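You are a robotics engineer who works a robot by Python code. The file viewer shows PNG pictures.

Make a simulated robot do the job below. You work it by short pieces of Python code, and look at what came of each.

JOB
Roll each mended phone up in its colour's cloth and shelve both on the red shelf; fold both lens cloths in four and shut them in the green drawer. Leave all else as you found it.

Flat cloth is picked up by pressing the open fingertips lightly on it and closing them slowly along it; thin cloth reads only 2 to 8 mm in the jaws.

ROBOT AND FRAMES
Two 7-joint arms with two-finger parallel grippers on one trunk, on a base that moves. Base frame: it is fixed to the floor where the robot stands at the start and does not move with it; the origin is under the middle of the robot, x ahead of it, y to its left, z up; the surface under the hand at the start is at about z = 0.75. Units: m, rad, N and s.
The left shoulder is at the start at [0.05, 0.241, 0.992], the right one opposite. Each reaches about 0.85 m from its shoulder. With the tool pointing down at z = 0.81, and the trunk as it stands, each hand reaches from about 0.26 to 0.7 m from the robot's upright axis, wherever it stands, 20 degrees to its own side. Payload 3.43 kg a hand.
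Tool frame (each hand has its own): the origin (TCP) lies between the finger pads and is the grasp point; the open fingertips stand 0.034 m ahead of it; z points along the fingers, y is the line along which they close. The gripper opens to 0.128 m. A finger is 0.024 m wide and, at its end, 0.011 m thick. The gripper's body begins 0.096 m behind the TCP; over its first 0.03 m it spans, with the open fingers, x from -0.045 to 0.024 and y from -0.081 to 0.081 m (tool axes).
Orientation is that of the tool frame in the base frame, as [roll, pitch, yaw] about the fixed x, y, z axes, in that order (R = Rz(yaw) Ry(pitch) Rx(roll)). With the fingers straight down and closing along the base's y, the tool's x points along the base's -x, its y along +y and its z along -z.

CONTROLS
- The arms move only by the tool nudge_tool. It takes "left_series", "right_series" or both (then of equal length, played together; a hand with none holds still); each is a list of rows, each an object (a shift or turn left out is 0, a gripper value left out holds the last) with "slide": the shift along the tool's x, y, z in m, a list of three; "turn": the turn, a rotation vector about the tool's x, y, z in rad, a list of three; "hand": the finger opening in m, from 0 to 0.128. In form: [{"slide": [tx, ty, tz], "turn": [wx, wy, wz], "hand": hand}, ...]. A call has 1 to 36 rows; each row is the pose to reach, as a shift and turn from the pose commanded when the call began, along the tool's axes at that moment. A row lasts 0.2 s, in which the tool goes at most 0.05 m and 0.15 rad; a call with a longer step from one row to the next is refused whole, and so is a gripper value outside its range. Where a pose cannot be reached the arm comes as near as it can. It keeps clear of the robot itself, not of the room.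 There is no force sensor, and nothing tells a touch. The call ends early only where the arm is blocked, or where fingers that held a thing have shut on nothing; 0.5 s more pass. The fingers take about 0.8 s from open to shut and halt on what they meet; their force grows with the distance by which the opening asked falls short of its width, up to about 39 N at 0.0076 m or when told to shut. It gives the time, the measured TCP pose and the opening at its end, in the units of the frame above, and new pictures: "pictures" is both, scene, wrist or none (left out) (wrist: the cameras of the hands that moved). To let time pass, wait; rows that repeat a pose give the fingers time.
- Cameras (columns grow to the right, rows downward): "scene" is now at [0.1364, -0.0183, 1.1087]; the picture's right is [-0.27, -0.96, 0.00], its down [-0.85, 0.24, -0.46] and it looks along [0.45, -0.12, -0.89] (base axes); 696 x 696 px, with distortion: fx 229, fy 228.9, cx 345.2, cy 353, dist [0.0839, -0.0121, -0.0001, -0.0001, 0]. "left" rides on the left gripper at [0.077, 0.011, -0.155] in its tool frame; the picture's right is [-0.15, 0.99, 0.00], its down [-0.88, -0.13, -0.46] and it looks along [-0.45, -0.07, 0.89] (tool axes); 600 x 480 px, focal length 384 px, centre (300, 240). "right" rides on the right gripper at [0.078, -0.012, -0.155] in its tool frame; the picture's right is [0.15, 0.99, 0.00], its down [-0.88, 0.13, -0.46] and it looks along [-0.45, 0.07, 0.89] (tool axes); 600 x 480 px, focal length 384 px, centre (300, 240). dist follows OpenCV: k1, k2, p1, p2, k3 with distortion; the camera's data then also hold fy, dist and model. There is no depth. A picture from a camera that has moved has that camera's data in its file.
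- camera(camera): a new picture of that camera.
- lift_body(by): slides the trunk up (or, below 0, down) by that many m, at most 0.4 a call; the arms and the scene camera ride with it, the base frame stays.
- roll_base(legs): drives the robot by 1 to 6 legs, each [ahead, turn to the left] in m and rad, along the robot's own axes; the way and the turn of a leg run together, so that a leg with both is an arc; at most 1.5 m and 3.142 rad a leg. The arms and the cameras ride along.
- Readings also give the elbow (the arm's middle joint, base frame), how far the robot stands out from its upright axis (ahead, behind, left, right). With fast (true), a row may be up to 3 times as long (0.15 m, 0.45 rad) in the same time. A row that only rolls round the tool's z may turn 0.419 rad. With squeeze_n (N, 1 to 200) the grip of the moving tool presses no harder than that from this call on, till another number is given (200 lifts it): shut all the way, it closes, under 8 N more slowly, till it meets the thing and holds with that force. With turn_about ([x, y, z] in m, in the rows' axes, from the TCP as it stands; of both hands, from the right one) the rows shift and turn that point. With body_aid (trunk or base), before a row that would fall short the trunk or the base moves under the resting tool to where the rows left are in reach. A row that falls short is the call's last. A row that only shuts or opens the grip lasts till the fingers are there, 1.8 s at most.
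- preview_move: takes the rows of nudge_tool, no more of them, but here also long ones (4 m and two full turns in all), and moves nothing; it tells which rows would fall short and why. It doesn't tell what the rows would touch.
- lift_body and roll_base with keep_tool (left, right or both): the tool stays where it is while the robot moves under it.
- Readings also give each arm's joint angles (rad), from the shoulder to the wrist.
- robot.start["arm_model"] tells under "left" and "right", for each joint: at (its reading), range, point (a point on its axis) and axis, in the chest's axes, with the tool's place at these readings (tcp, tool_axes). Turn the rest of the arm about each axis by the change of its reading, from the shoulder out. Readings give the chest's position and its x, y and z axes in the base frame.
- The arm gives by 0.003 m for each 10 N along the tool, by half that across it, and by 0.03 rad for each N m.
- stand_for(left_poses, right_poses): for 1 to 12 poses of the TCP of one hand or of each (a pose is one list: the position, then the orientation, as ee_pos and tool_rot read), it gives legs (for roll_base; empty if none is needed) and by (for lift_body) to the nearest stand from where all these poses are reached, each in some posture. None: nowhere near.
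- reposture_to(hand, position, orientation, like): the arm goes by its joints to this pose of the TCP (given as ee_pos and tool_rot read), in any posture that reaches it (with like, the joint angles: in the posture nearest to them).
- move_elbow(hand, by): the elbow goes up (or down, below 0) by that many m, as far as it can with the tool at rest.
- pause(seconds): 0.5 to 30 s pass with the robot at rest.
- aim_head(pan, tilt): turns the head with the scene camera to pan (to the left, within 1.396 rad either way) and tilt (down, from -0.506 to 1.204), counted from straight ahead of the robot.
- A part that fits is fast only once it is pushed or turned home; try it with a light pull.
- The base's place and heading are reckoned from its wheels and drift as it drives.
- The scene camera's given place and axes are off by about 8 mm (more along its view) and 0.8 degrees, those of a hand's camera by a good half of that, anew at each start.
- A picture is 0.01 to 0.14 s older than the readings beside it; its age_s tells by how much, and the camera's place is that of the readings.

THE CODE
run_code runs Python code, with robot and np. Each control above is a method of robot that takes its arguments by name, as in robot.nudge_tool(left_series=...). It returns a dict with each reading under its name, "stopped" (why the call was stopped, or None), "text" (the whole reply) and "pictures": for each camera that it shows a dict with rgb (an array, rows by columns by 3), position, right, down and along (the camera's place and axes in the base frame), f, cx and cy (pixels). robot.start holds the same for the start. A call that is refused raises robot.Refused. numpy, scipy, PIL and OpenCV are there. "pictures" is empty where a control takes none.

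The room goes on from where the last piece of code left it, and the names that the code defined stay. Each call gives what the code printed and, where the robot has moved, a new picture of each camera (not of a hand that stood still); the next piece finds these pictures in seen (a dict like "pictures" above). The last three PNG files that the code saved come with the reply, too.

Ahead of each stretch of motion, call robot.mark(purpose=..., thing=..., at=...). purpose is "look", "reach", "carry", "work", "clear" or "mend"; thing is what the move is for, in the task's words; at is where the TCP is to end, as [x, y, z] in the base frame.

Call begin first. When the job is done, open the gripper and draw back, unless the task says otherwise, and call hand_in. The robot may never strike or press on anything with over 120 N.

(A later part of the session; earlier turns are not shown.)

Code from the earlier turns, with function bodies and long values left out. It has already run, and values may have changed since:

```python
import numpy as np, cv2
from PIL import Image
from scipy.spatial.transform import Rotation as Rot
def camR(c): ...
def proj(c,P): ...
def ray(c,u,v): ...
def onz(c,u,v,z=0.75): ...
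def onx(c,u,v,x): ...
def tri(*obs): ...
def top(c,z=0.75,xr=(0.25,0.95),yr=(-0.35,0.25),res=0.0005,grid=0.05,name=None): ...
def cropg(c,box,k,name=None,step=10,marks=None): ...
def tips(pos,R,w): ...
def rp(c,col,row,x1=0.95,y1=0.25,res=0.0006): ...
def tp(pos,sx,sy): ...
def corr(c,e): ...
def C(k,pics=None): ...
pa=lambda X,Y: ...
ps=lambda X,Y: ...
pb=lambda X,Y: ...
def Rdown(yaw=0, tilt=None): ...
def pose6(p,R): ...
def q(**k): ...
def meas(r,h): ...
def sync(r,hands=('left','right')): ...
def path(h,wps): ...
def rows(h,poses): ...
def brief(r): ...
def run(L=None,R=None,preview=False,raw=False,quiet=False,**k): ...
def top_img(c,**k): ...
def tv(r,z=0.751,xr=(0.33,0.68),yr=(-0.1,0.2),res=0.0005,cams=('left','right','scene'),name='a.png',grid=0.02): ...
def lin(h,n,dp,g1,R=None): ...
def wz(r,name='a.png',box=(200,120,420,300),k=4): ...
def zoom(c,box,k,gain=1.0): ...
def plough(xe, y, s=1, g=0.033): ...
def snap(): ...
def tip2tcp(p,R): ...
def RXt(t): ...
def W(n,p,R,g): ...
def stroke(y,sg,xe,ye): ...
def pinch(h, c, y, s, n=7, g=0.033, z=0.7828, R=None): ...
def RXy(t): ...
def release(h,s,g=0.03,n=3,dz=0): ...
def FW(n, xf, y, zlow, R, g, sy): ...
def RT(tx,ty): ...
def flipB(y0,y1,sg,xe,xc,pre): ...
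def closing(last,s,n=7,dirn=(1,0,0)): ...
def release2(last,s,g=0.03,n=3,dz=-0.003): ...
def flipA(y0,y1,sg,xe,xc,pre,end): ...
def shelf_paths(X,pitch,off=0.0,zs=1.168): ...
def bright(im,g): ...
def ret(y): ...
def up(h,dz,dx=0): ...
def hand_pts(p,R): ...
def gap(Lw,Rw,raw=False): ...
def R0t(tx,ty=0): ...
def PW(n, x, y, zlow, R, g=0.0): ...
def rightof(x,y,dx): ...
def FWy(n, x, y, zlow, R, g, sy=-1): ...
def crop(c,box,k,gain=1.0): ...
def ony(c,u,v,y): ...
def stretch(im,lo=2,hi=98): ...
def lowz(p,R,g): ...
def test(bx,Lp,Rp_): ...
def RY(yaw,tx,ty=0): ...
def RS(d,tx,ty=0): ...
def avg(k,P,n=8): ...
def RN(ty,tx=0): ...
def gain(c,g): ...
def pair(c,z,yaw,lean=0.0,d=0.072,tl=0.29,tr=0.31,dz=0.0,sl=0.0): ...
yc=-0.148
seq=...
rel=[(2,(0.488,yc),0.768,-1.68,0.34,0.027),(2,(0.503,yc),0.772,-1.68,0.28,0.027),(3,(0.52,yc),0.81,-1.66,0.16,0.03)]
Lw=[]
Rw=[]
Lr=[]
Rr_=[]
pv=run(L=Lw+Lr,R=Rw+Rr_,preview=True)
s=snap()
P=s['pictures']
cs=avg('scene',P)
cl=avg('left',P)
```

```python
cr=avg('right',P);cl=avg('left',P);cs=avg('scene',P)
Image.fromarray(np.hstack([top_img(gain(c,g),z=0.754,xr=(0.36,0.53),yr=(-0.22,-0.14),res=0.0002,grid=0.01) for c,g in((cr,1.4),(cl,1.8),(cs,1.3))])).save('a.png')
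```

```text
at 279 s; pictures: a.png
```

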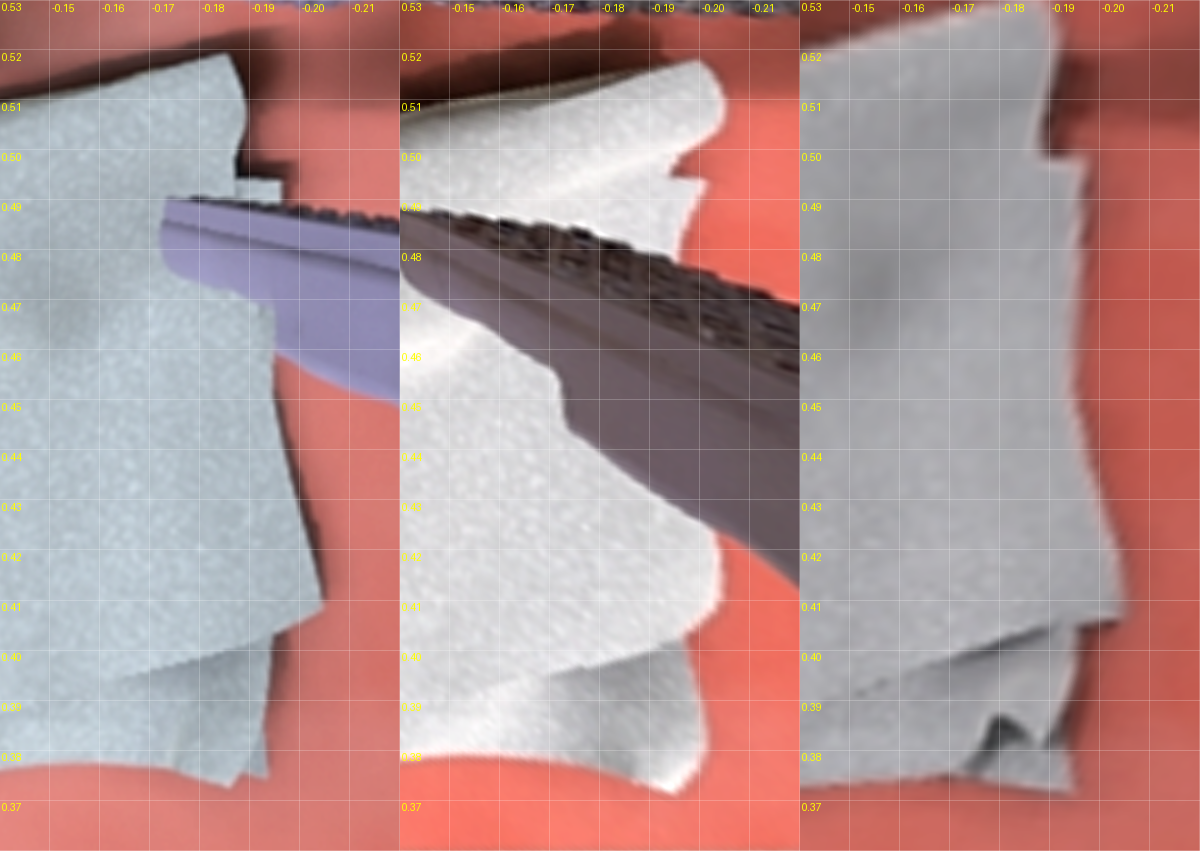

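```python
def pinstroke(g,z): 
    return W(1,[0.483-g/2,-0.183,z],RS(0,0.42,0.0022/(g+0.011)),g)
Rw=[(5,)+pinstroke(0.055,0.775)[1:],(2,)+pinstroke(0.055,0.7552)[1:],(1,)+pinstroke(0.055,0.7552)[1:]]
Ra=path('right',Rw)
for g in np.linspace(0.055,0.086,8)[1:]:
    Ra.append(pinstroke(g,0.7552)[1:])
Ra+=[Ra[-1],pinstroke(0.086,0.765)[1:],pinstroke(0.086,0.785)[1:],pinstroke(0.086,0.80)[1:]]
Lw=[W(4,[0.515,-0.02,0.825],RS(0,-0.28,0.05),0.033),W(5,[0.496,0.068,0.795],RS(0,-0.29),0.036)]
La=path('left',Lw); La+=[La[-1]]*(len(Ra)-len(La))
print(gap(La,Ra,raw=True))
pv=run(L=La,R=Ra,raw=True,preview=True)
if 'every row is in reach' in pv['text']:
    robot.mark(purpose="work",thing="grey lens cloth: slide the top layer's corner onto the others",at=[float(v) for v in Ra[-4][0]])
    r=run(L=La,R=Ra,raw=True,pictures='both')
    s=snap();P=s['pictures']
    tv(s,z=0.755,xr=(0.33,0.56),yr=(-0.26,-0.04),res=0.0004,name='a.png',cams=('right','scene'))
    cl=avg('left',P)
    Image.fromarray(top_img(gain(cl,1.6),z=0.752,xr=(0.36,0.64),yr=(-0.05,0.12),res=0.00022,grid=0.02)).save('b.png')
```

```text
[0.067 0.091 0.112 0.134 0.155 0.174 0.192 0.209 0.225 0.225 0.226 0.226 0.226 0.225 0.225 0.225 0.227 0.228 0.228]
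left 19 max step 0.0258 0.034
right 19 max step 0.0216 0.039
every row is in reach
left [0.4963 0.0778 0.8276] w 0.0359 err mm [0.3 0.1 0. ] rot [-0.001  0.005 -0.001] q [1.553, 0.714, -1.632, 1.567, 1.759, -1.286, -0.754] elb [0.286, 0.358, 1.075]
right [ 0.4414 -0.1971  0.8315] w 0.0861 err mm [ 0.6 -0.2  0.5] rot [ 0.001 -0.002 -0.001] q [1.733, 0.813, -1.89, 1.81, -1.215, 1.026, -0.714] elb [0.265, -0.525, 1.111]
t 282.8 stopped None base [-0.0079, -0.0706, 0.0] chest [-0.0107, -0.0719, 1.0809]
at 283 s; pictures: scene, right, left, a.png, b.png
```

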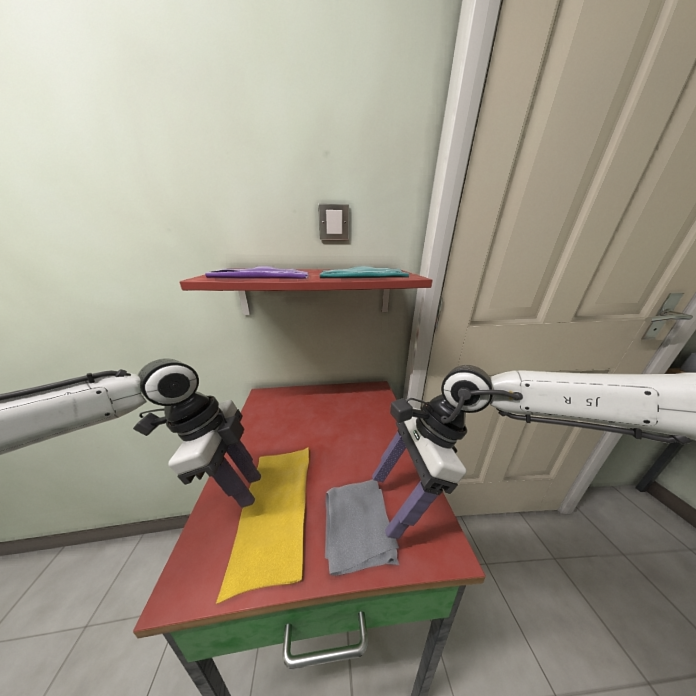

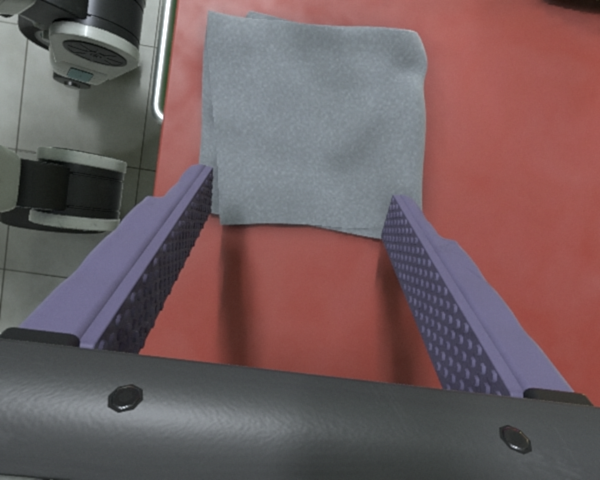

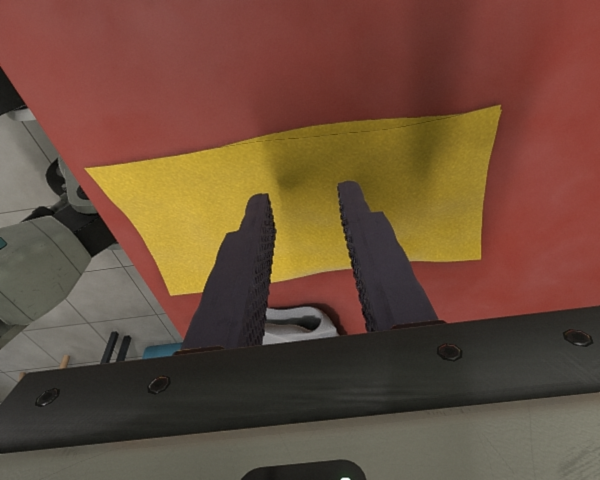

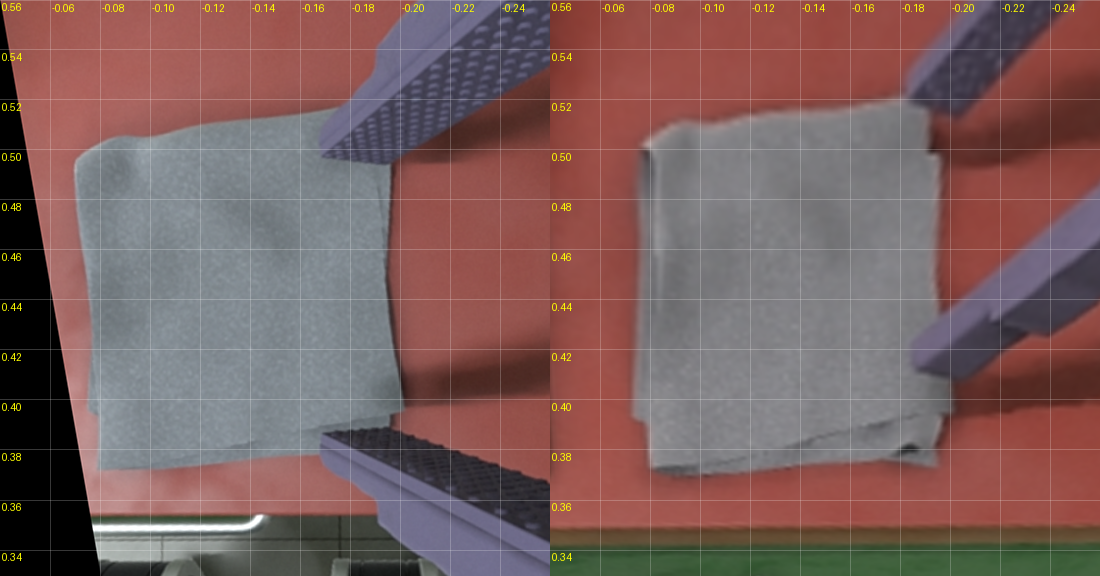

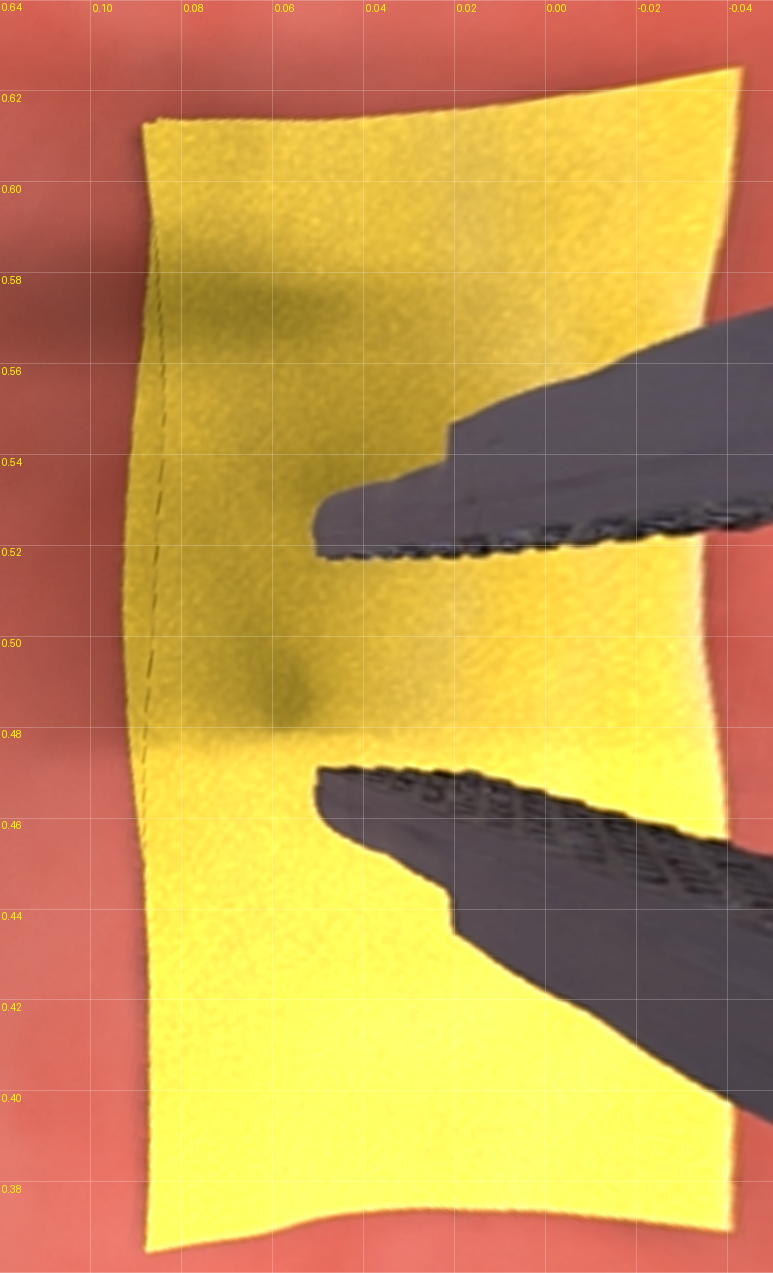

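```python
Rl=RS(0.04,-0.31); Rr=RS(0.0,0.24)
Lw=[(5,None,None,None),W(4,[0.4905,0.077,0.762],Rl,0.036),W(2,[0.4905,0.077,0.7524],Rl,0.036)]
Rw=[W(4,[0.475,-0.09,0.80],RS(0,0.33),0.05),W(5,[0.4965,-0.015,0.764],Rr,0.036),W(2,[0.4965,-0.015,0.7526],Rr,0.036)]
La=path('left',Lw);Ra=path('right',Rw)
La+=closing(La[-1],-1,n=9,dirn=(np.cos(0.04),np.sin(0.04),0)); Ra+=closing(Ra[-1],-1,n=9)
print(La[-1][0],Ra[-1][0]); print(gap(La,Ra,raw=True))
pv=run(L=La,R=Ra,raw=True,preview=True)
if 'every row is in reach' in pv['text']:
    robot.mark(purpose="reach",thing="yellow lens cloth: pinch both layers across the strip's middle",at=[float(v) for v in La[-1][0]])
    r=run(L=La,R=Ra,raw=True,pictures='both')
    s=snap();P=s['pictures']
    cl=avg('left',P);cr=avg('right',P)
    Image.fromarray(np.hstack([top_img(gain(c,g),z=0.752,xr=(0.35,0.64),yr=(-0.06,0.12),res=0.0003,grid=0.02) for c,g in((cl,1.5),(cr,1.2))])).save('a.png')
```

```text
[0.4741 0.0867 0.7853] [ 0.4805 -0.0231  0.7861]
[0.203 0.178 0.152 0.128 0.105 0.084 0.067 0.056 0.05  0.05  0.05  0.05  0.05  0.05  0.05  0.05  0.049 0.049 0.049 0.049 0.049]
left 21 max step 0.0117 0.011
right 21 max step 0.0288 0.023
every row is in reach
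left [0.4754 0.0862 0.7876] w 0.0031 err mm [ 1.3 -0.5  2.3] rot [-0.001 -0.005 -0.   ] q [1.468, 0.791, -1.649, 1.672, 1.679, -1.18, -0.696] elb [0.269, 0.376, 1.056]
right [ 0.4809 -0.0221  0.7874] w 0.0018 err mm [0.4 1.  1.3] rot [ 0.001 -0.002 -0.002] q [1.676, 0.127, -1.943, 1.337, -1.269, 1.031, -0.454] elb [0.349, -0.333, 1.107]
t 287.5 stopped None base [-0.0079, -0.0706, 0.0] chest [-0.0111, -0.0719, 1.082]
at 287 s; pictures: scene, right, left, a.png
```

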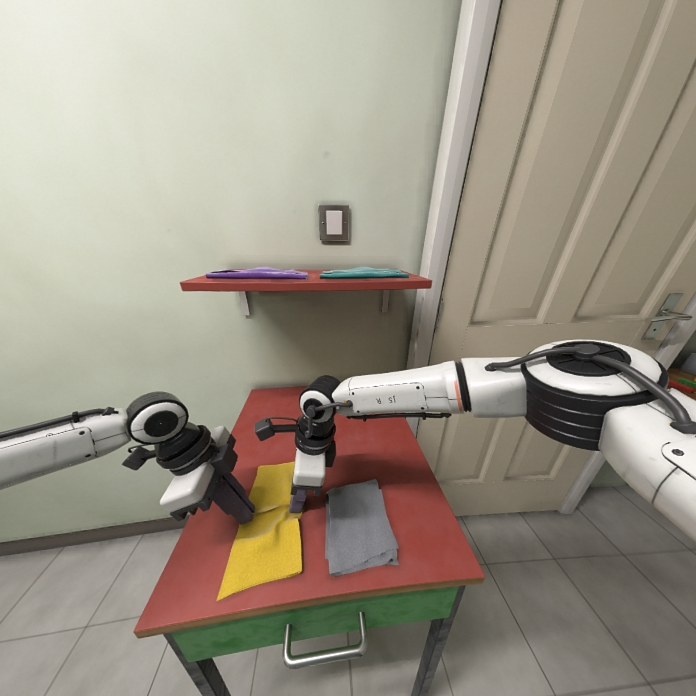

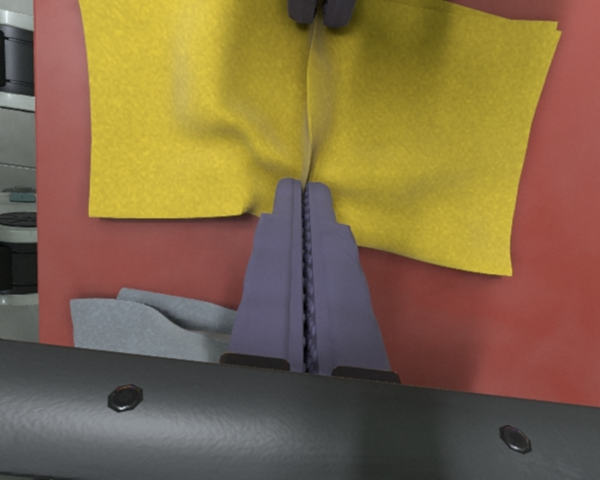

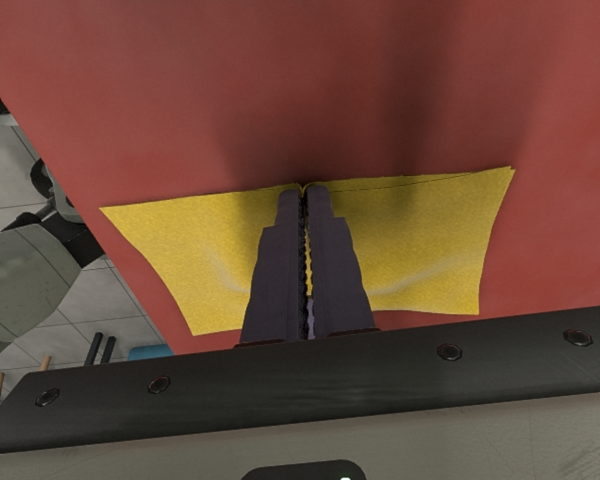

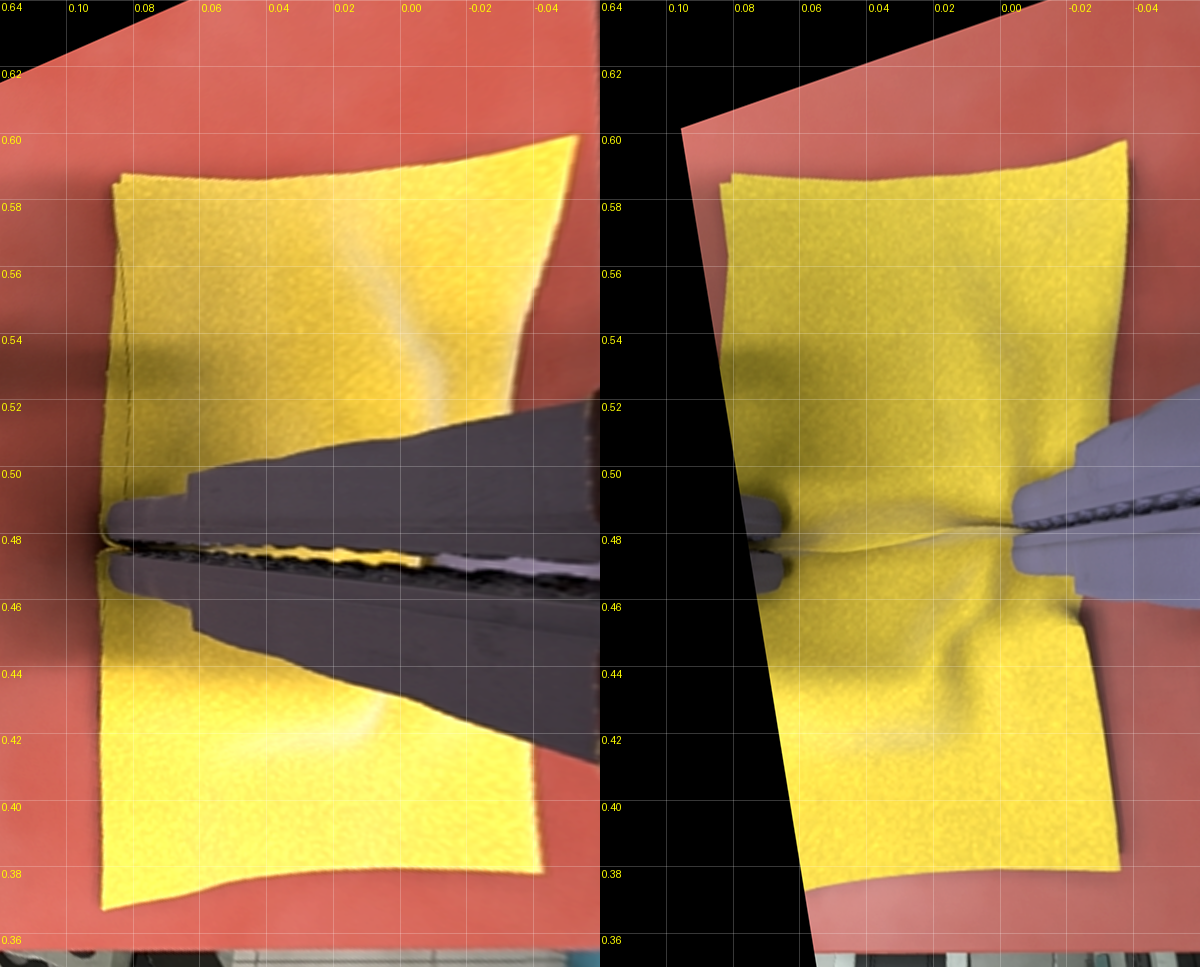

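```python
def ypair(x,z,lean=0.0,dx=0.0,dy=0.0):
    Ry=Rot.from_rotvec([0,lean,0]).as_matrix()
    return (np.array([x-dx,0.0775+dy,z]),Ry@RS(0,-0.31)),(np.array([x+dx,-0.016+dy,z]),Ry@RS(0,0.24))
seq=[(4,0.477,0.80,0,0.002),(3,0.472,0.855,0,0.0),(3,0.44,0.882,0,0.0)]
Lw=[];Rw=[]
for n,x,z,ln,dx in seq:
    a,b=ypair(x,z,ln,dx); Lw.append(W(n,*a,0)); Rw.append(W(n,*b,0))
seq2=[(4,0.325,0.875,0.03),(3,0.298,0.825,0.1),(3,0.335,0.803,0.2),(3,0.395,0.783,0.28),(3,0.45,0.77,0.32),(3,0.482,0.7625,0.33)]
Lw2=[];Rw2=[]
for n,x,z,ln in seq2:
    a,b=ypair(x,z,ln,0,-0.005); Lw2.append(W(n,*a,0)); Rw2.append(W(n,*b,0))
Lr=[];Rr_=[]
for n,x,z,ln,g in [(2,0.486,0.7675,0.32,0.027),(2,0.498,0.772,0.26,0.027),(3,0.512,0.81,0.14,0.03)]:
    a,b=ypair(x,z,ln,0,-0.005); Lr.append(W(n,*a,g)); Rr_.append(W(n,*b,g))
print('low',[round(lowz(w[1],w[2],w[3]),4) for w in [Lw2[-1],Rw2[-1]]+Lr+Rr_])
pv=run(L=Lw+Lw2+Lr,R=Rw+Rw2+Rr_,preview=True)
robot.mark(purpose="work",thing="yellow lens cloth: lift the middle until the halves hang",at=[float(v) for v in Lw[-1][1]])
r=run(L=Lw,R=Rw,pictures='both')
s=snap();P=s['pictures']
Image.fromarray(np.hstack([zoom(P['scene'],(200,420,340,560),6,1.3),zoom(P['left'],(200,60,410,270),4,1.5)])).save('b.png')
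```

```text
low [np.float64(0.7561), np.float64(0.7569), np.float64(0.7569), np.float64(0.7627), np.float64(0.803), np.float64(0.7577), np.float64(0.7635), np.float64(0.8038)]
left 36 max step 0.0344 0.04
right 36 max step 0.0344 0.04
every row is in reach
left [0.4406 0.087  0.9143] w 0.0031 err mm [ 0.6 -0.9 -0.1] rot [-0.002 -0.     0.005] q [1.7, 0.864, -1.555, 1.822, 1.859, -1.405, -0.613] elb [0.253, 0.393, 1.11]
right [ 0.4403 -0.0233  0.9151] w 0.0018 err mm [0.3 0.8 0.1] rot [ 0.001 -0.    -0.002] q [1.92, 0.206, -1.819, 1.531, -1.141, 1.194, -0.332] elb [0.331, -0.357, 1.182]
t 289.9 stopped None base [-0.0079, -0.0706, 0.0] chest [-0.0106, -0.0719, 1.0819]
at 290 s; pictures: scene, right, left, b.png
```

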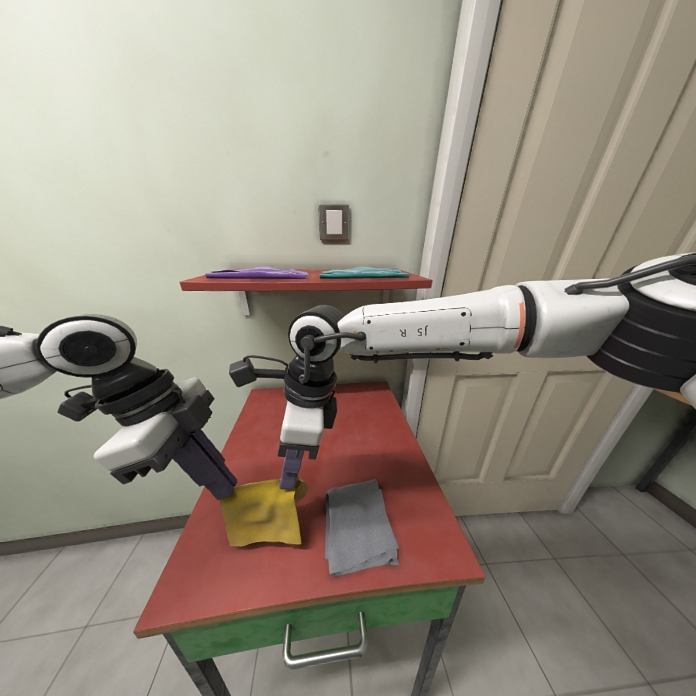

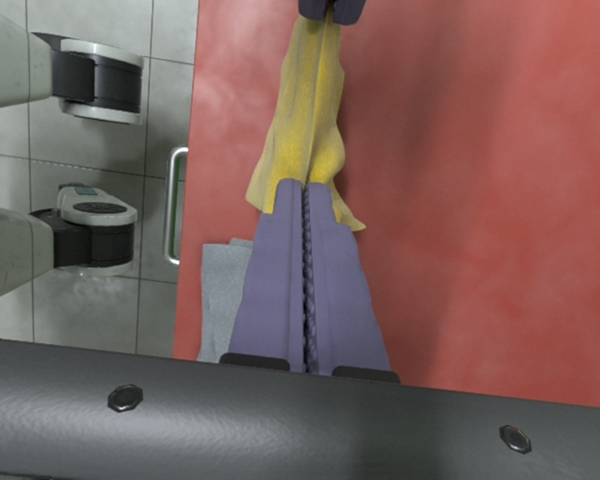

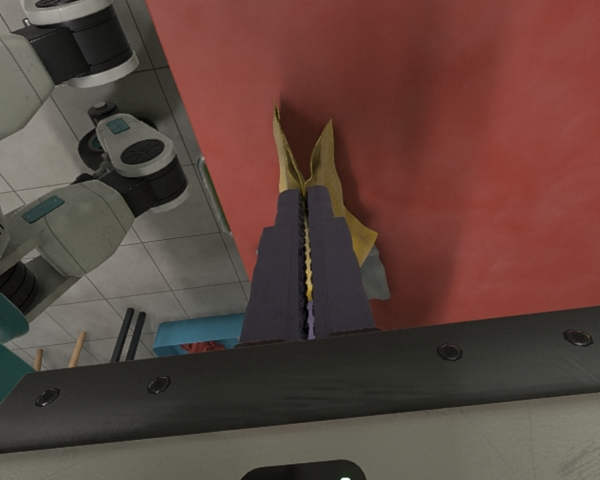

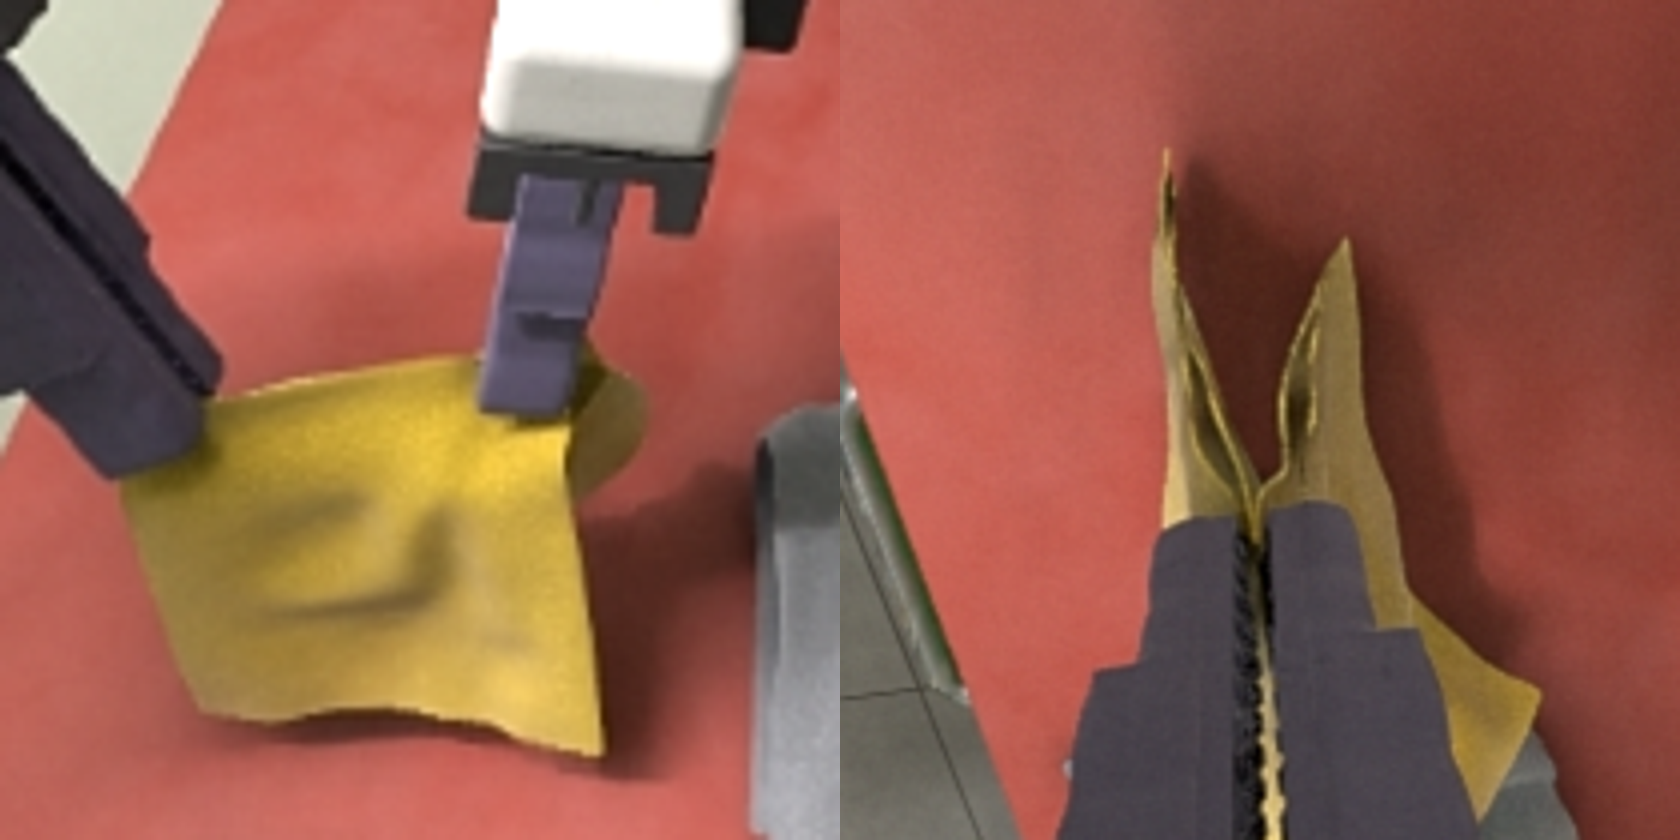

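```python
robot.mark(purpose="work",thing="yellow lens cloth: lay the second fold flat",at=[float(v) for v in Lw2[-1][1]])
r=run(L=Lw2,R=Rw2,pictures='none',quiet=True)
robot.mark(purpose="clear",thing="yellow lens cloth: let go of the second fold",at=[float(v) for v in Lr[-1][1]])
r=run(L=Lr,R=Rr_,pictures='both')
s=snap();P=s['pictures']
tv(s,z=0.755,xr=(0.33,0.56),yr=(-0.09,0.13),res=0.0004,name='a.png')
cs=avg('scene',P);cl=avg('left',P)
Image.fromarray(np.hstack([zoom(cs,(200,480,330,610),6,1.3),zoom(cl,(110,100,340,295),4,1.5)])).save('b.png')
```

```text
left [0.5166 0.0829 0.8424] w 0.0302 err mm [0.1 0.  0.3] rot [ 0.002 -0.     0.001] q [1.571, 0.606, -1.627, 1.3, 1.913, -1.429, -0.888] elb [0.305, 0.33, 1.081]
right [ 0.5172 -0.0295  0.8425] w 0.0296 err mm [ 0.6 -0.4 -0.2] rot [-0.001  0.002  0.002] q [1.676, 0.042, -1.831, 0.967, -1.07, 1.328, -0.71] elb [0.349, -0.306, 1.109]
t 296.7 stopped None base [-0.0079, -0.0706, 0.0] chest [-0.0108, -0.0719, 1.082]
at 297 s; pictures: scene, right, left, a.png, b.png
```

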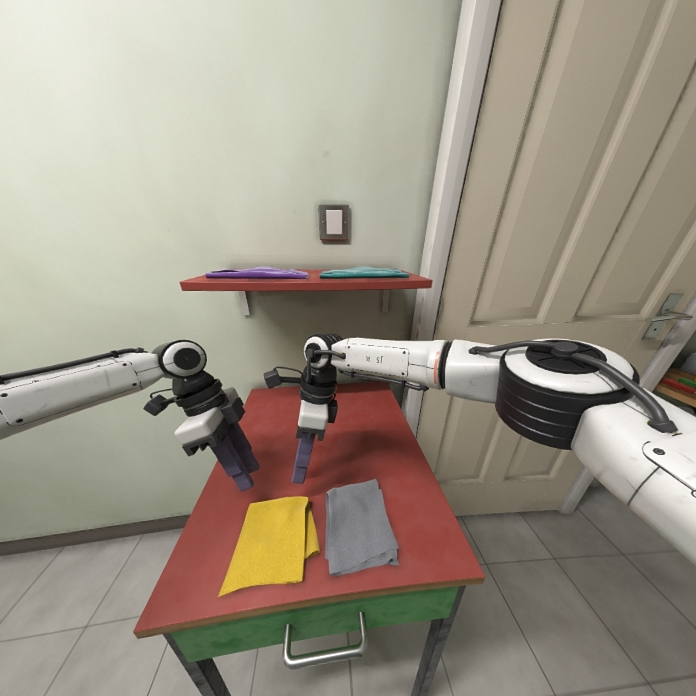

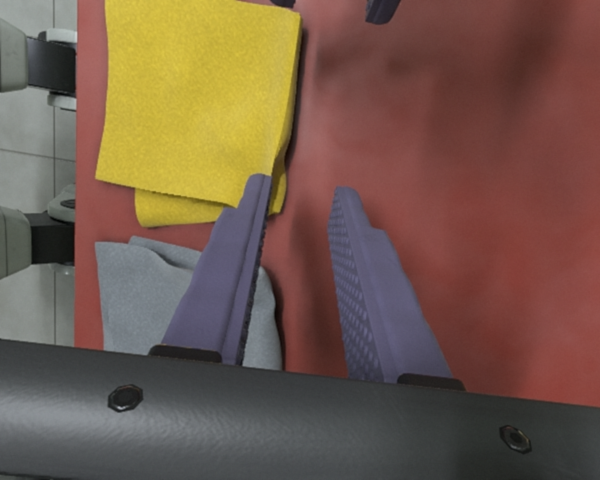

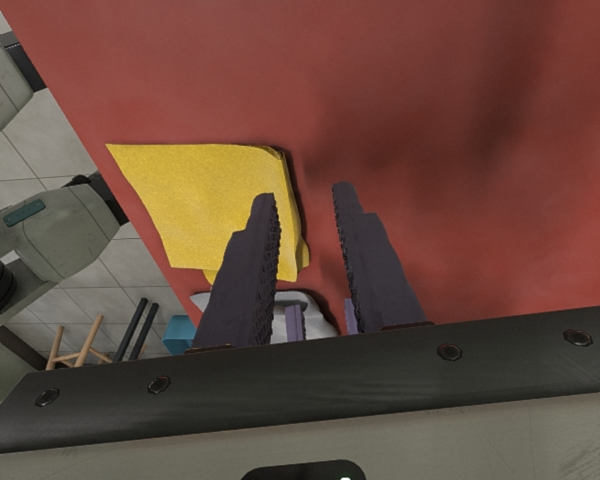

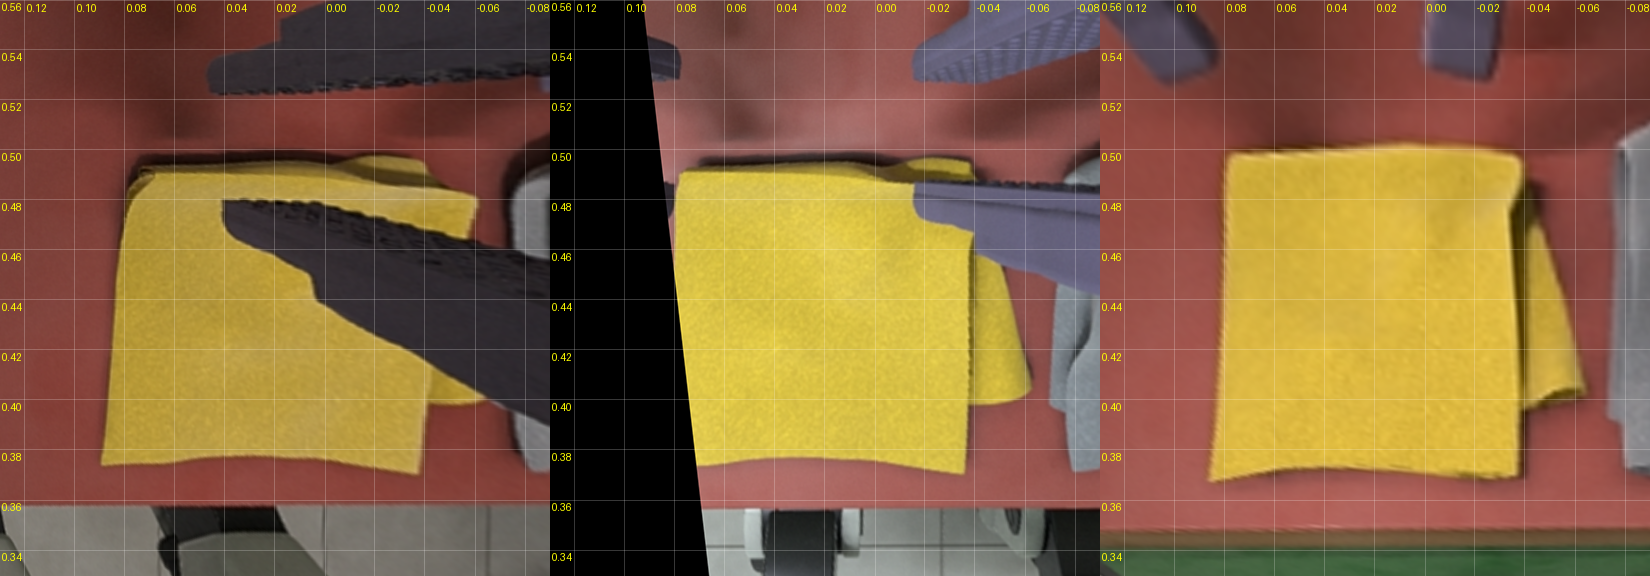

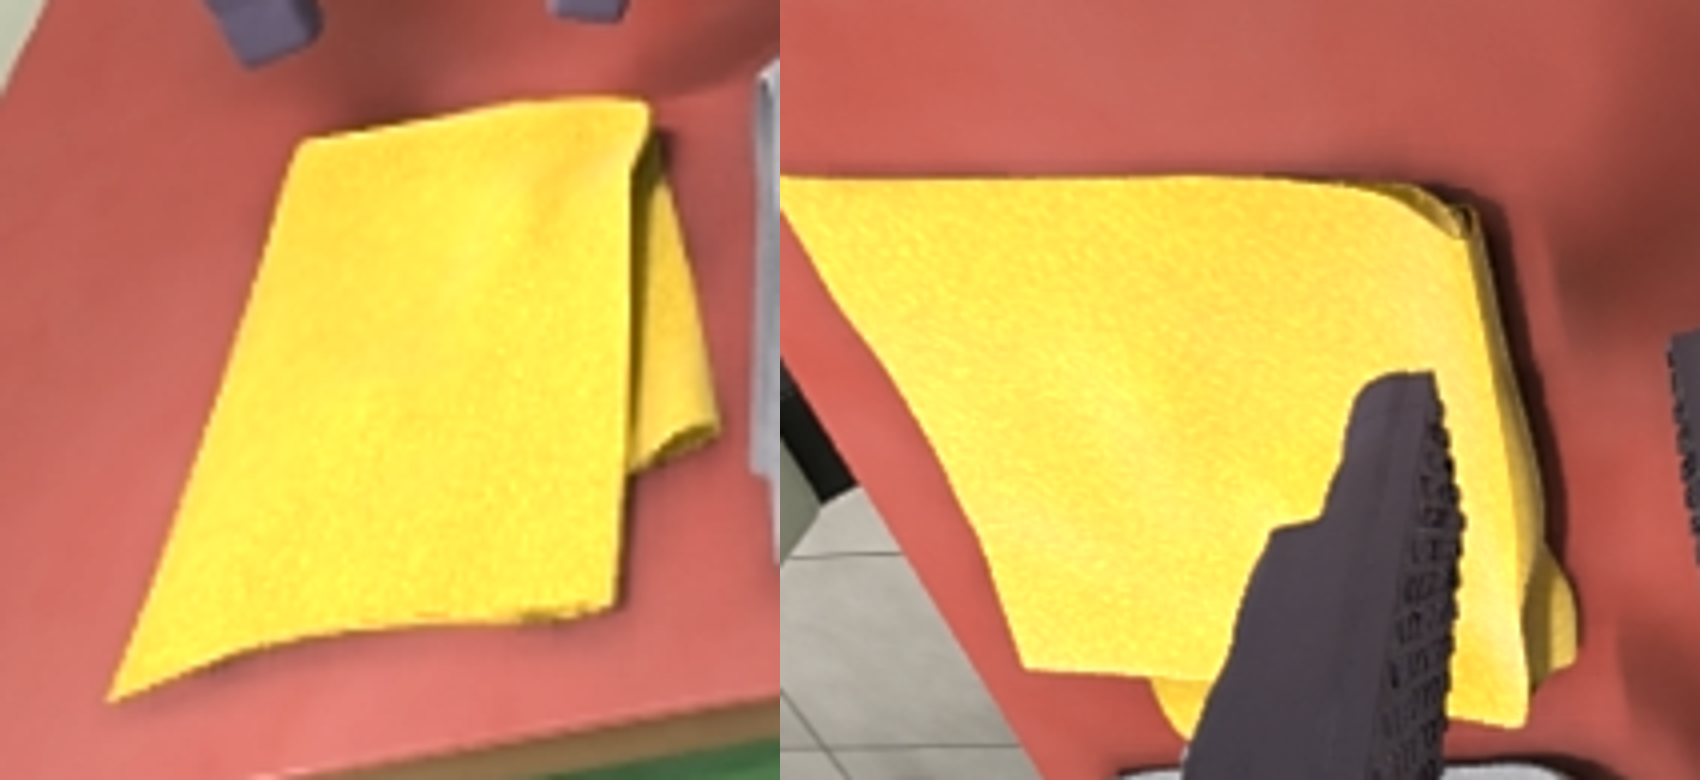

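```python
robot.mark(purpose="reach",thing="green drawer: stand back so it can be pulled out",at=[0.41,-0.03,0.843])
r=robot.roll_base(legs=[[-0.105,0.0]]); print(r['stopped']); sync(r); brief(r)
r=robot.aim_head(pan=0.0,tilt=0.9); sync(r)
s=snap();P=s['pictures'];cs=avg('scene',P);cl=avg('left',P);cr=avg('right',P)
print(cs['position'],cl['position'],cr['position'])
Image.fromarray(zoom(cs,(150,300,550,600),3,1.1)).save('a.png')
```

```text
None
left [0.4083 0.0843 0.8423] w 0.0302 err mm [0. 0. 0.] rot [0. 0. 0.] q [1.571, 0.606, -1.627, 1.299, 1.913, -1.429, -0.888] elb [0.195, 0.331, 1.081]
right [ 0.4095 -0.0277  0.8426] w 0.0296 err mm [0. 0. 0.] rot [0. 0. 0.] q [1.677, 0.042, -1.833, 0.97, -1.072, 1.325, -0.707] elb [0.243, -0.305, 1.11]
t 298.1 stopped None base [-0.1203, -0.0752, 0.005] chest [-0.1185, -0.0726, 1.082]
[ 0.0402 -0.075   1.1976] [0.4344 0.2087 0.9669] [0.4182 0.0065 0.9965]
at 299 s; pictures: scene, right, left, a.png
```

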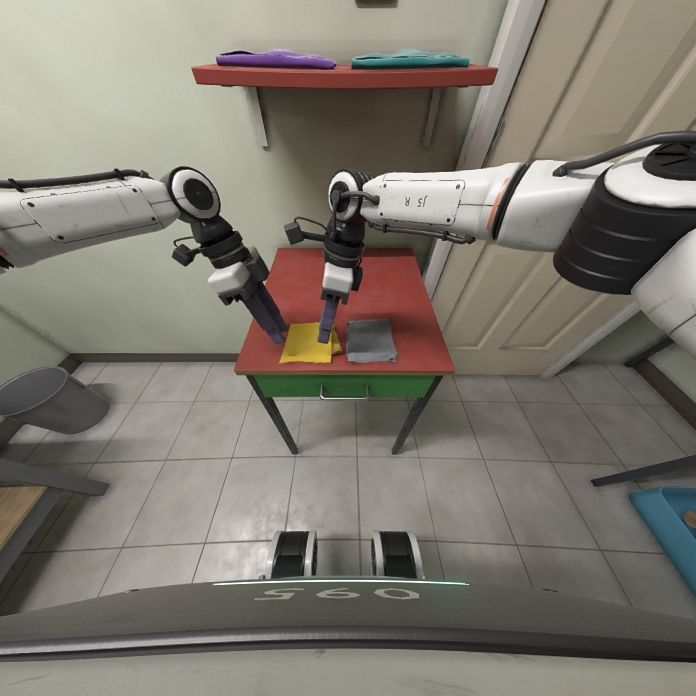

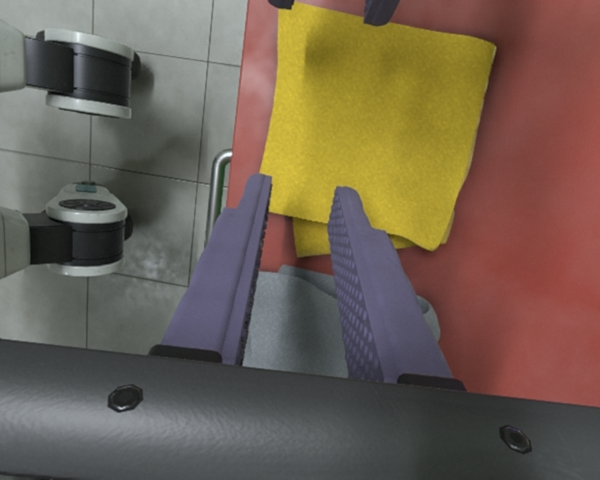

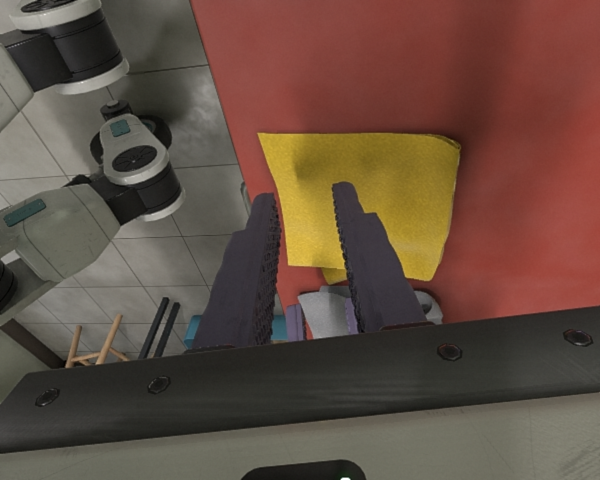

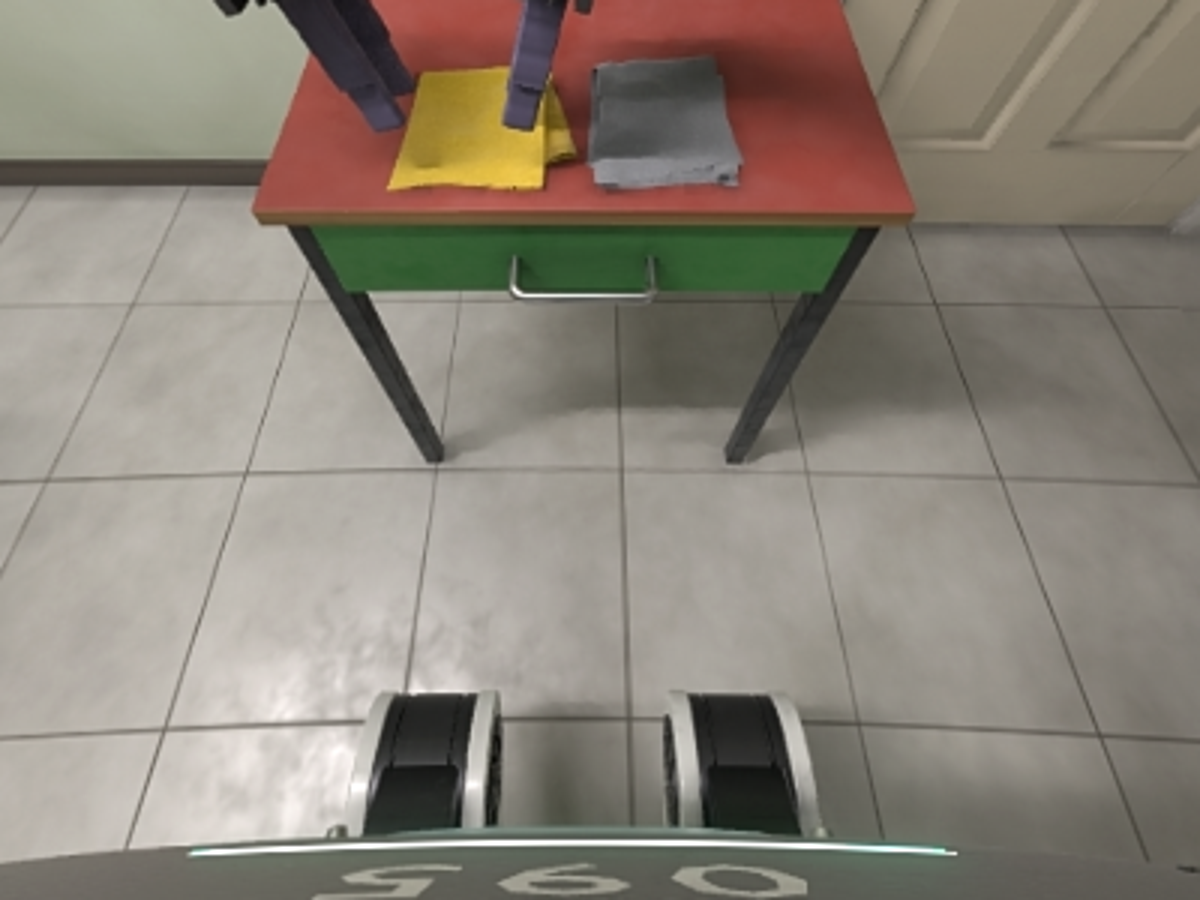

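```python
Image.fromarray(np.hstack([zoom(cr,(190,130,270,280),6,1.2),zoom(cs,(305,365,385,415),10,1.3).repeat(1,0)[:500].tolist() and np.pad(zoom(cs,(305,365,385,415),10,1.3),((0,400),(0,0),(0,0)))])).save('a.png')
print('knee hub L (right cam 88,103 / left cam 76,76 / scene 316,555)',tri((cr,90,103),(cl,85,78)),tri((cr,90,103),(cs,316,560)))
print('knee hub R',tri((cr,88,205),(cl,135,160)),tri((cr,88,205),(cs,374,560)))
for nm,uv in dict(tabL=(234.5,370.7),tabR=(455,370.7)).items(): print(nm,onz(cs,*uv,0.75).round(3))
for nm,uv in dict(drTL=(254,375.5),drTR=(436,376),drBL=(266,397.3),drBR=(424,397.6),hL=(322,385.5),hR=(367,385.5)).items(): print(nm,[onx(cs,*uv,x).round(3) for x in(0.355,0.365)])
print('bar',[onx(cs,344,398.7,x).round(3) for x in(0.30,0.31,0.32)])
print('bar rcam',[onz(cr,213,215,z).round(3) for z in(0.67,0.685,0.70)])
print(tri((cs,321.5,397),(cr,219,160)))
print('table edge rcam',onz(cr,239,90,0.75).round(4),'lcam',onz(cl,215,90,0.75).round(4))
```

```text
knee hub L (right cam 88,103 / left cam 76,76 / scene 316,555) (array([0.0441, 0.0215, 0.4376]), [0.0037, 0.0037]) (array([0.0132, 0.0111, 0.3814]), [0.0112, 0.0112])
knee hub R (array([ 0.033 , -0.137 ,  0.4126]), [0.0002, 0.0002]) (array([ 0.0151, -0.1461,  0.3851]), [0.0024, 0.0024])
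tabL [0.346 0.184 0.75 ]
tabR [ 0.349 -0.327  0.75 ]
drTL [array([0.355, 0.153, 0.715]), array([0.365, 0.161, 0.7  ])]
drTR [array([ 0.355, -0.295,  0.718]), array([ 0.365, -0.302,  0.703])]
drBL [array([0.355, 0.154, 0.602]), array([0.365, 0.161, 0.583])]
drBR [array([ 0.355, -0.295,  0.607]), array([ 0.365, -0.302,  0.588])]
hL [array([ 0.355, -0.011,  0.668]), array([ 0.365, -0.009,  0.651])]
hR [array([ 0.355, -0.13 ,  0.669]), array([ 0.365, -0.132,  0.652])]
bar [array([ 0.3 , -0.07,  0.7 ]), array([ 0.31 , -0.07 ,  0.681]), array([ 0.32 , -0.07 ,  0.661])]
bar rcam [array([ 0.318, -0.063,  0.67 ]), array([ 0.323, -0.06 ,  0.685]), array([ 0.328, -0.057,  0.7  ])]
(array([ 0.3191, -0.0136,  0.672 ]), [0.0013, 0.0013])
table edge rcam [0.3512 0.0343 0.75  ] lcam [0.3501 0.1173 0.75  ]
at 299 s; pictures: a.png
```

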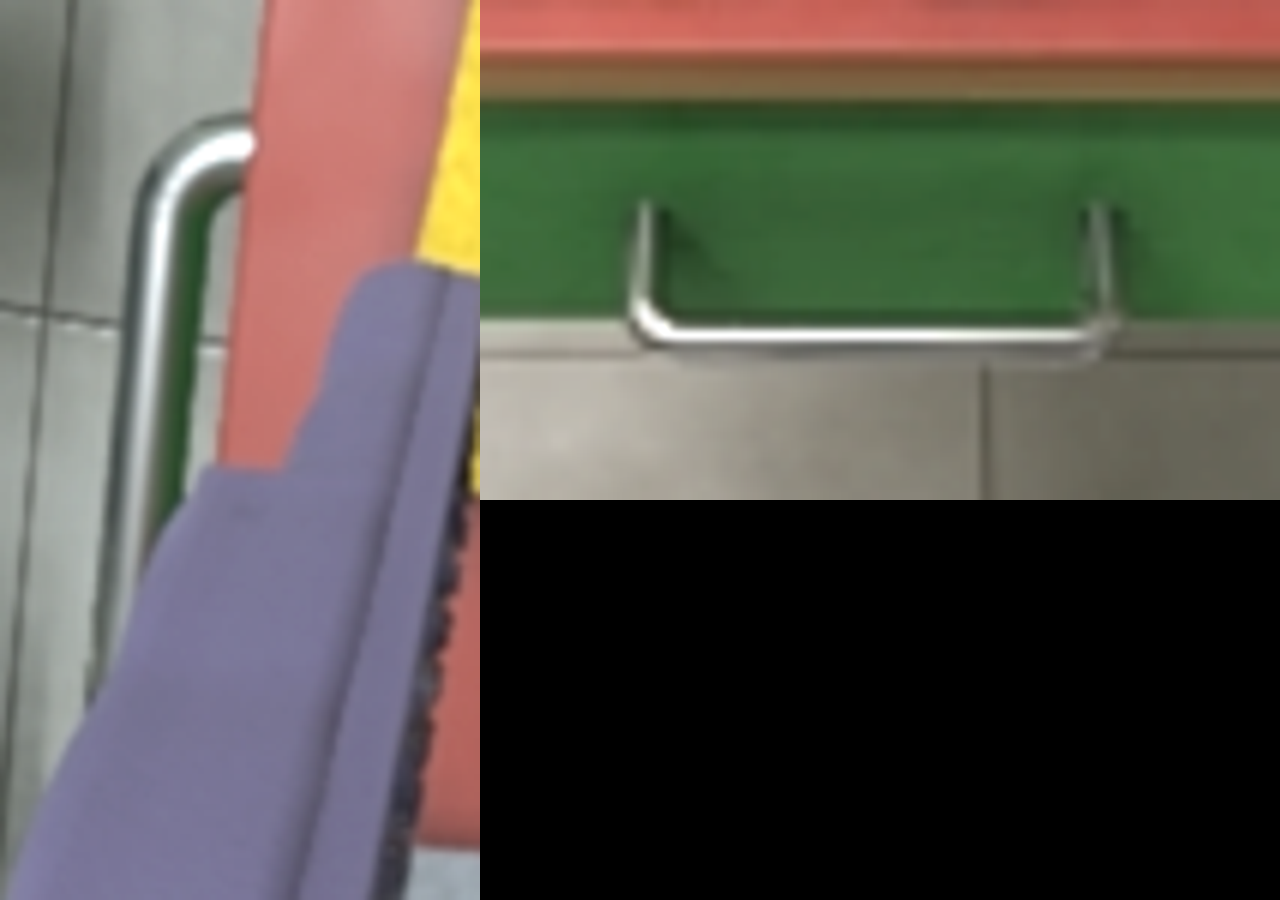

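```python
bar=np.array([0.316,-0.07,0.669])
def HB(p,t,back=0.0):
    R=RS(0,0,-t); return np.array(p)+R@np.array([0,0,0.018-back]),R
Rw=[W(4,[0.325,-0.06,0.795],RS(0,0.08,-0.1),0.03),W(4,*HB(bar,0.28,0.05),0.03)]
Lw=[(8,None,None,None)]
print(gap(Lw,Rw))
Rt=[W(3,*HB(bar,0.28),0.03),W(10,*HB(bar+[-0.2,0,0],0.04),0.01)]
pv=run(R=Rw+Rt,preview=True)
robot.mark(purpose="reach",thing="green drawer: handle",at=[float(v) for v in Rt[0][1]])
cr0=cr
r=run(R=Rw,pictures='both')
s=snap();P=s['pictures'];cr=avg('right',P);cs=avg('scene',P)
Image.fromarray(zoom(cr,(180,0,420,340),3,1.3)).save('a.png')
```

```text
[0.053 0.055 0.054 0.05  0.049 0.055 0.071 0.085]
right 21 max step 0.0365 0.072
every row is in reach
left [0.4078 0.0841 0.8423] w 0.0302 err mm [-0.1 -0.1  0.3] rot [ 0.001  0.    -0.   ] q [1.571, 0.606, -1.627, 1.3, 1.915, -1.431, -0.888] elb [0.195, 0.33, 1.08]
right [ 0.2977 -0.0705  0.7325] w 0.0296 err mm [-0.1 -0.5  0.1] rot [-0.003 -0.001  0.   ] q [1.817, 0.033, -2.224, 1.824, -1.799, 0.958, 0.311] elb [0.237, -0.306, 1.145]
t 301.4 stopped None base [-0.1208, -0.0752, 0.005] chest [-0.1188, -0.0727, 1.0813]
at 301 s; pictures: scene, right, a.png
```

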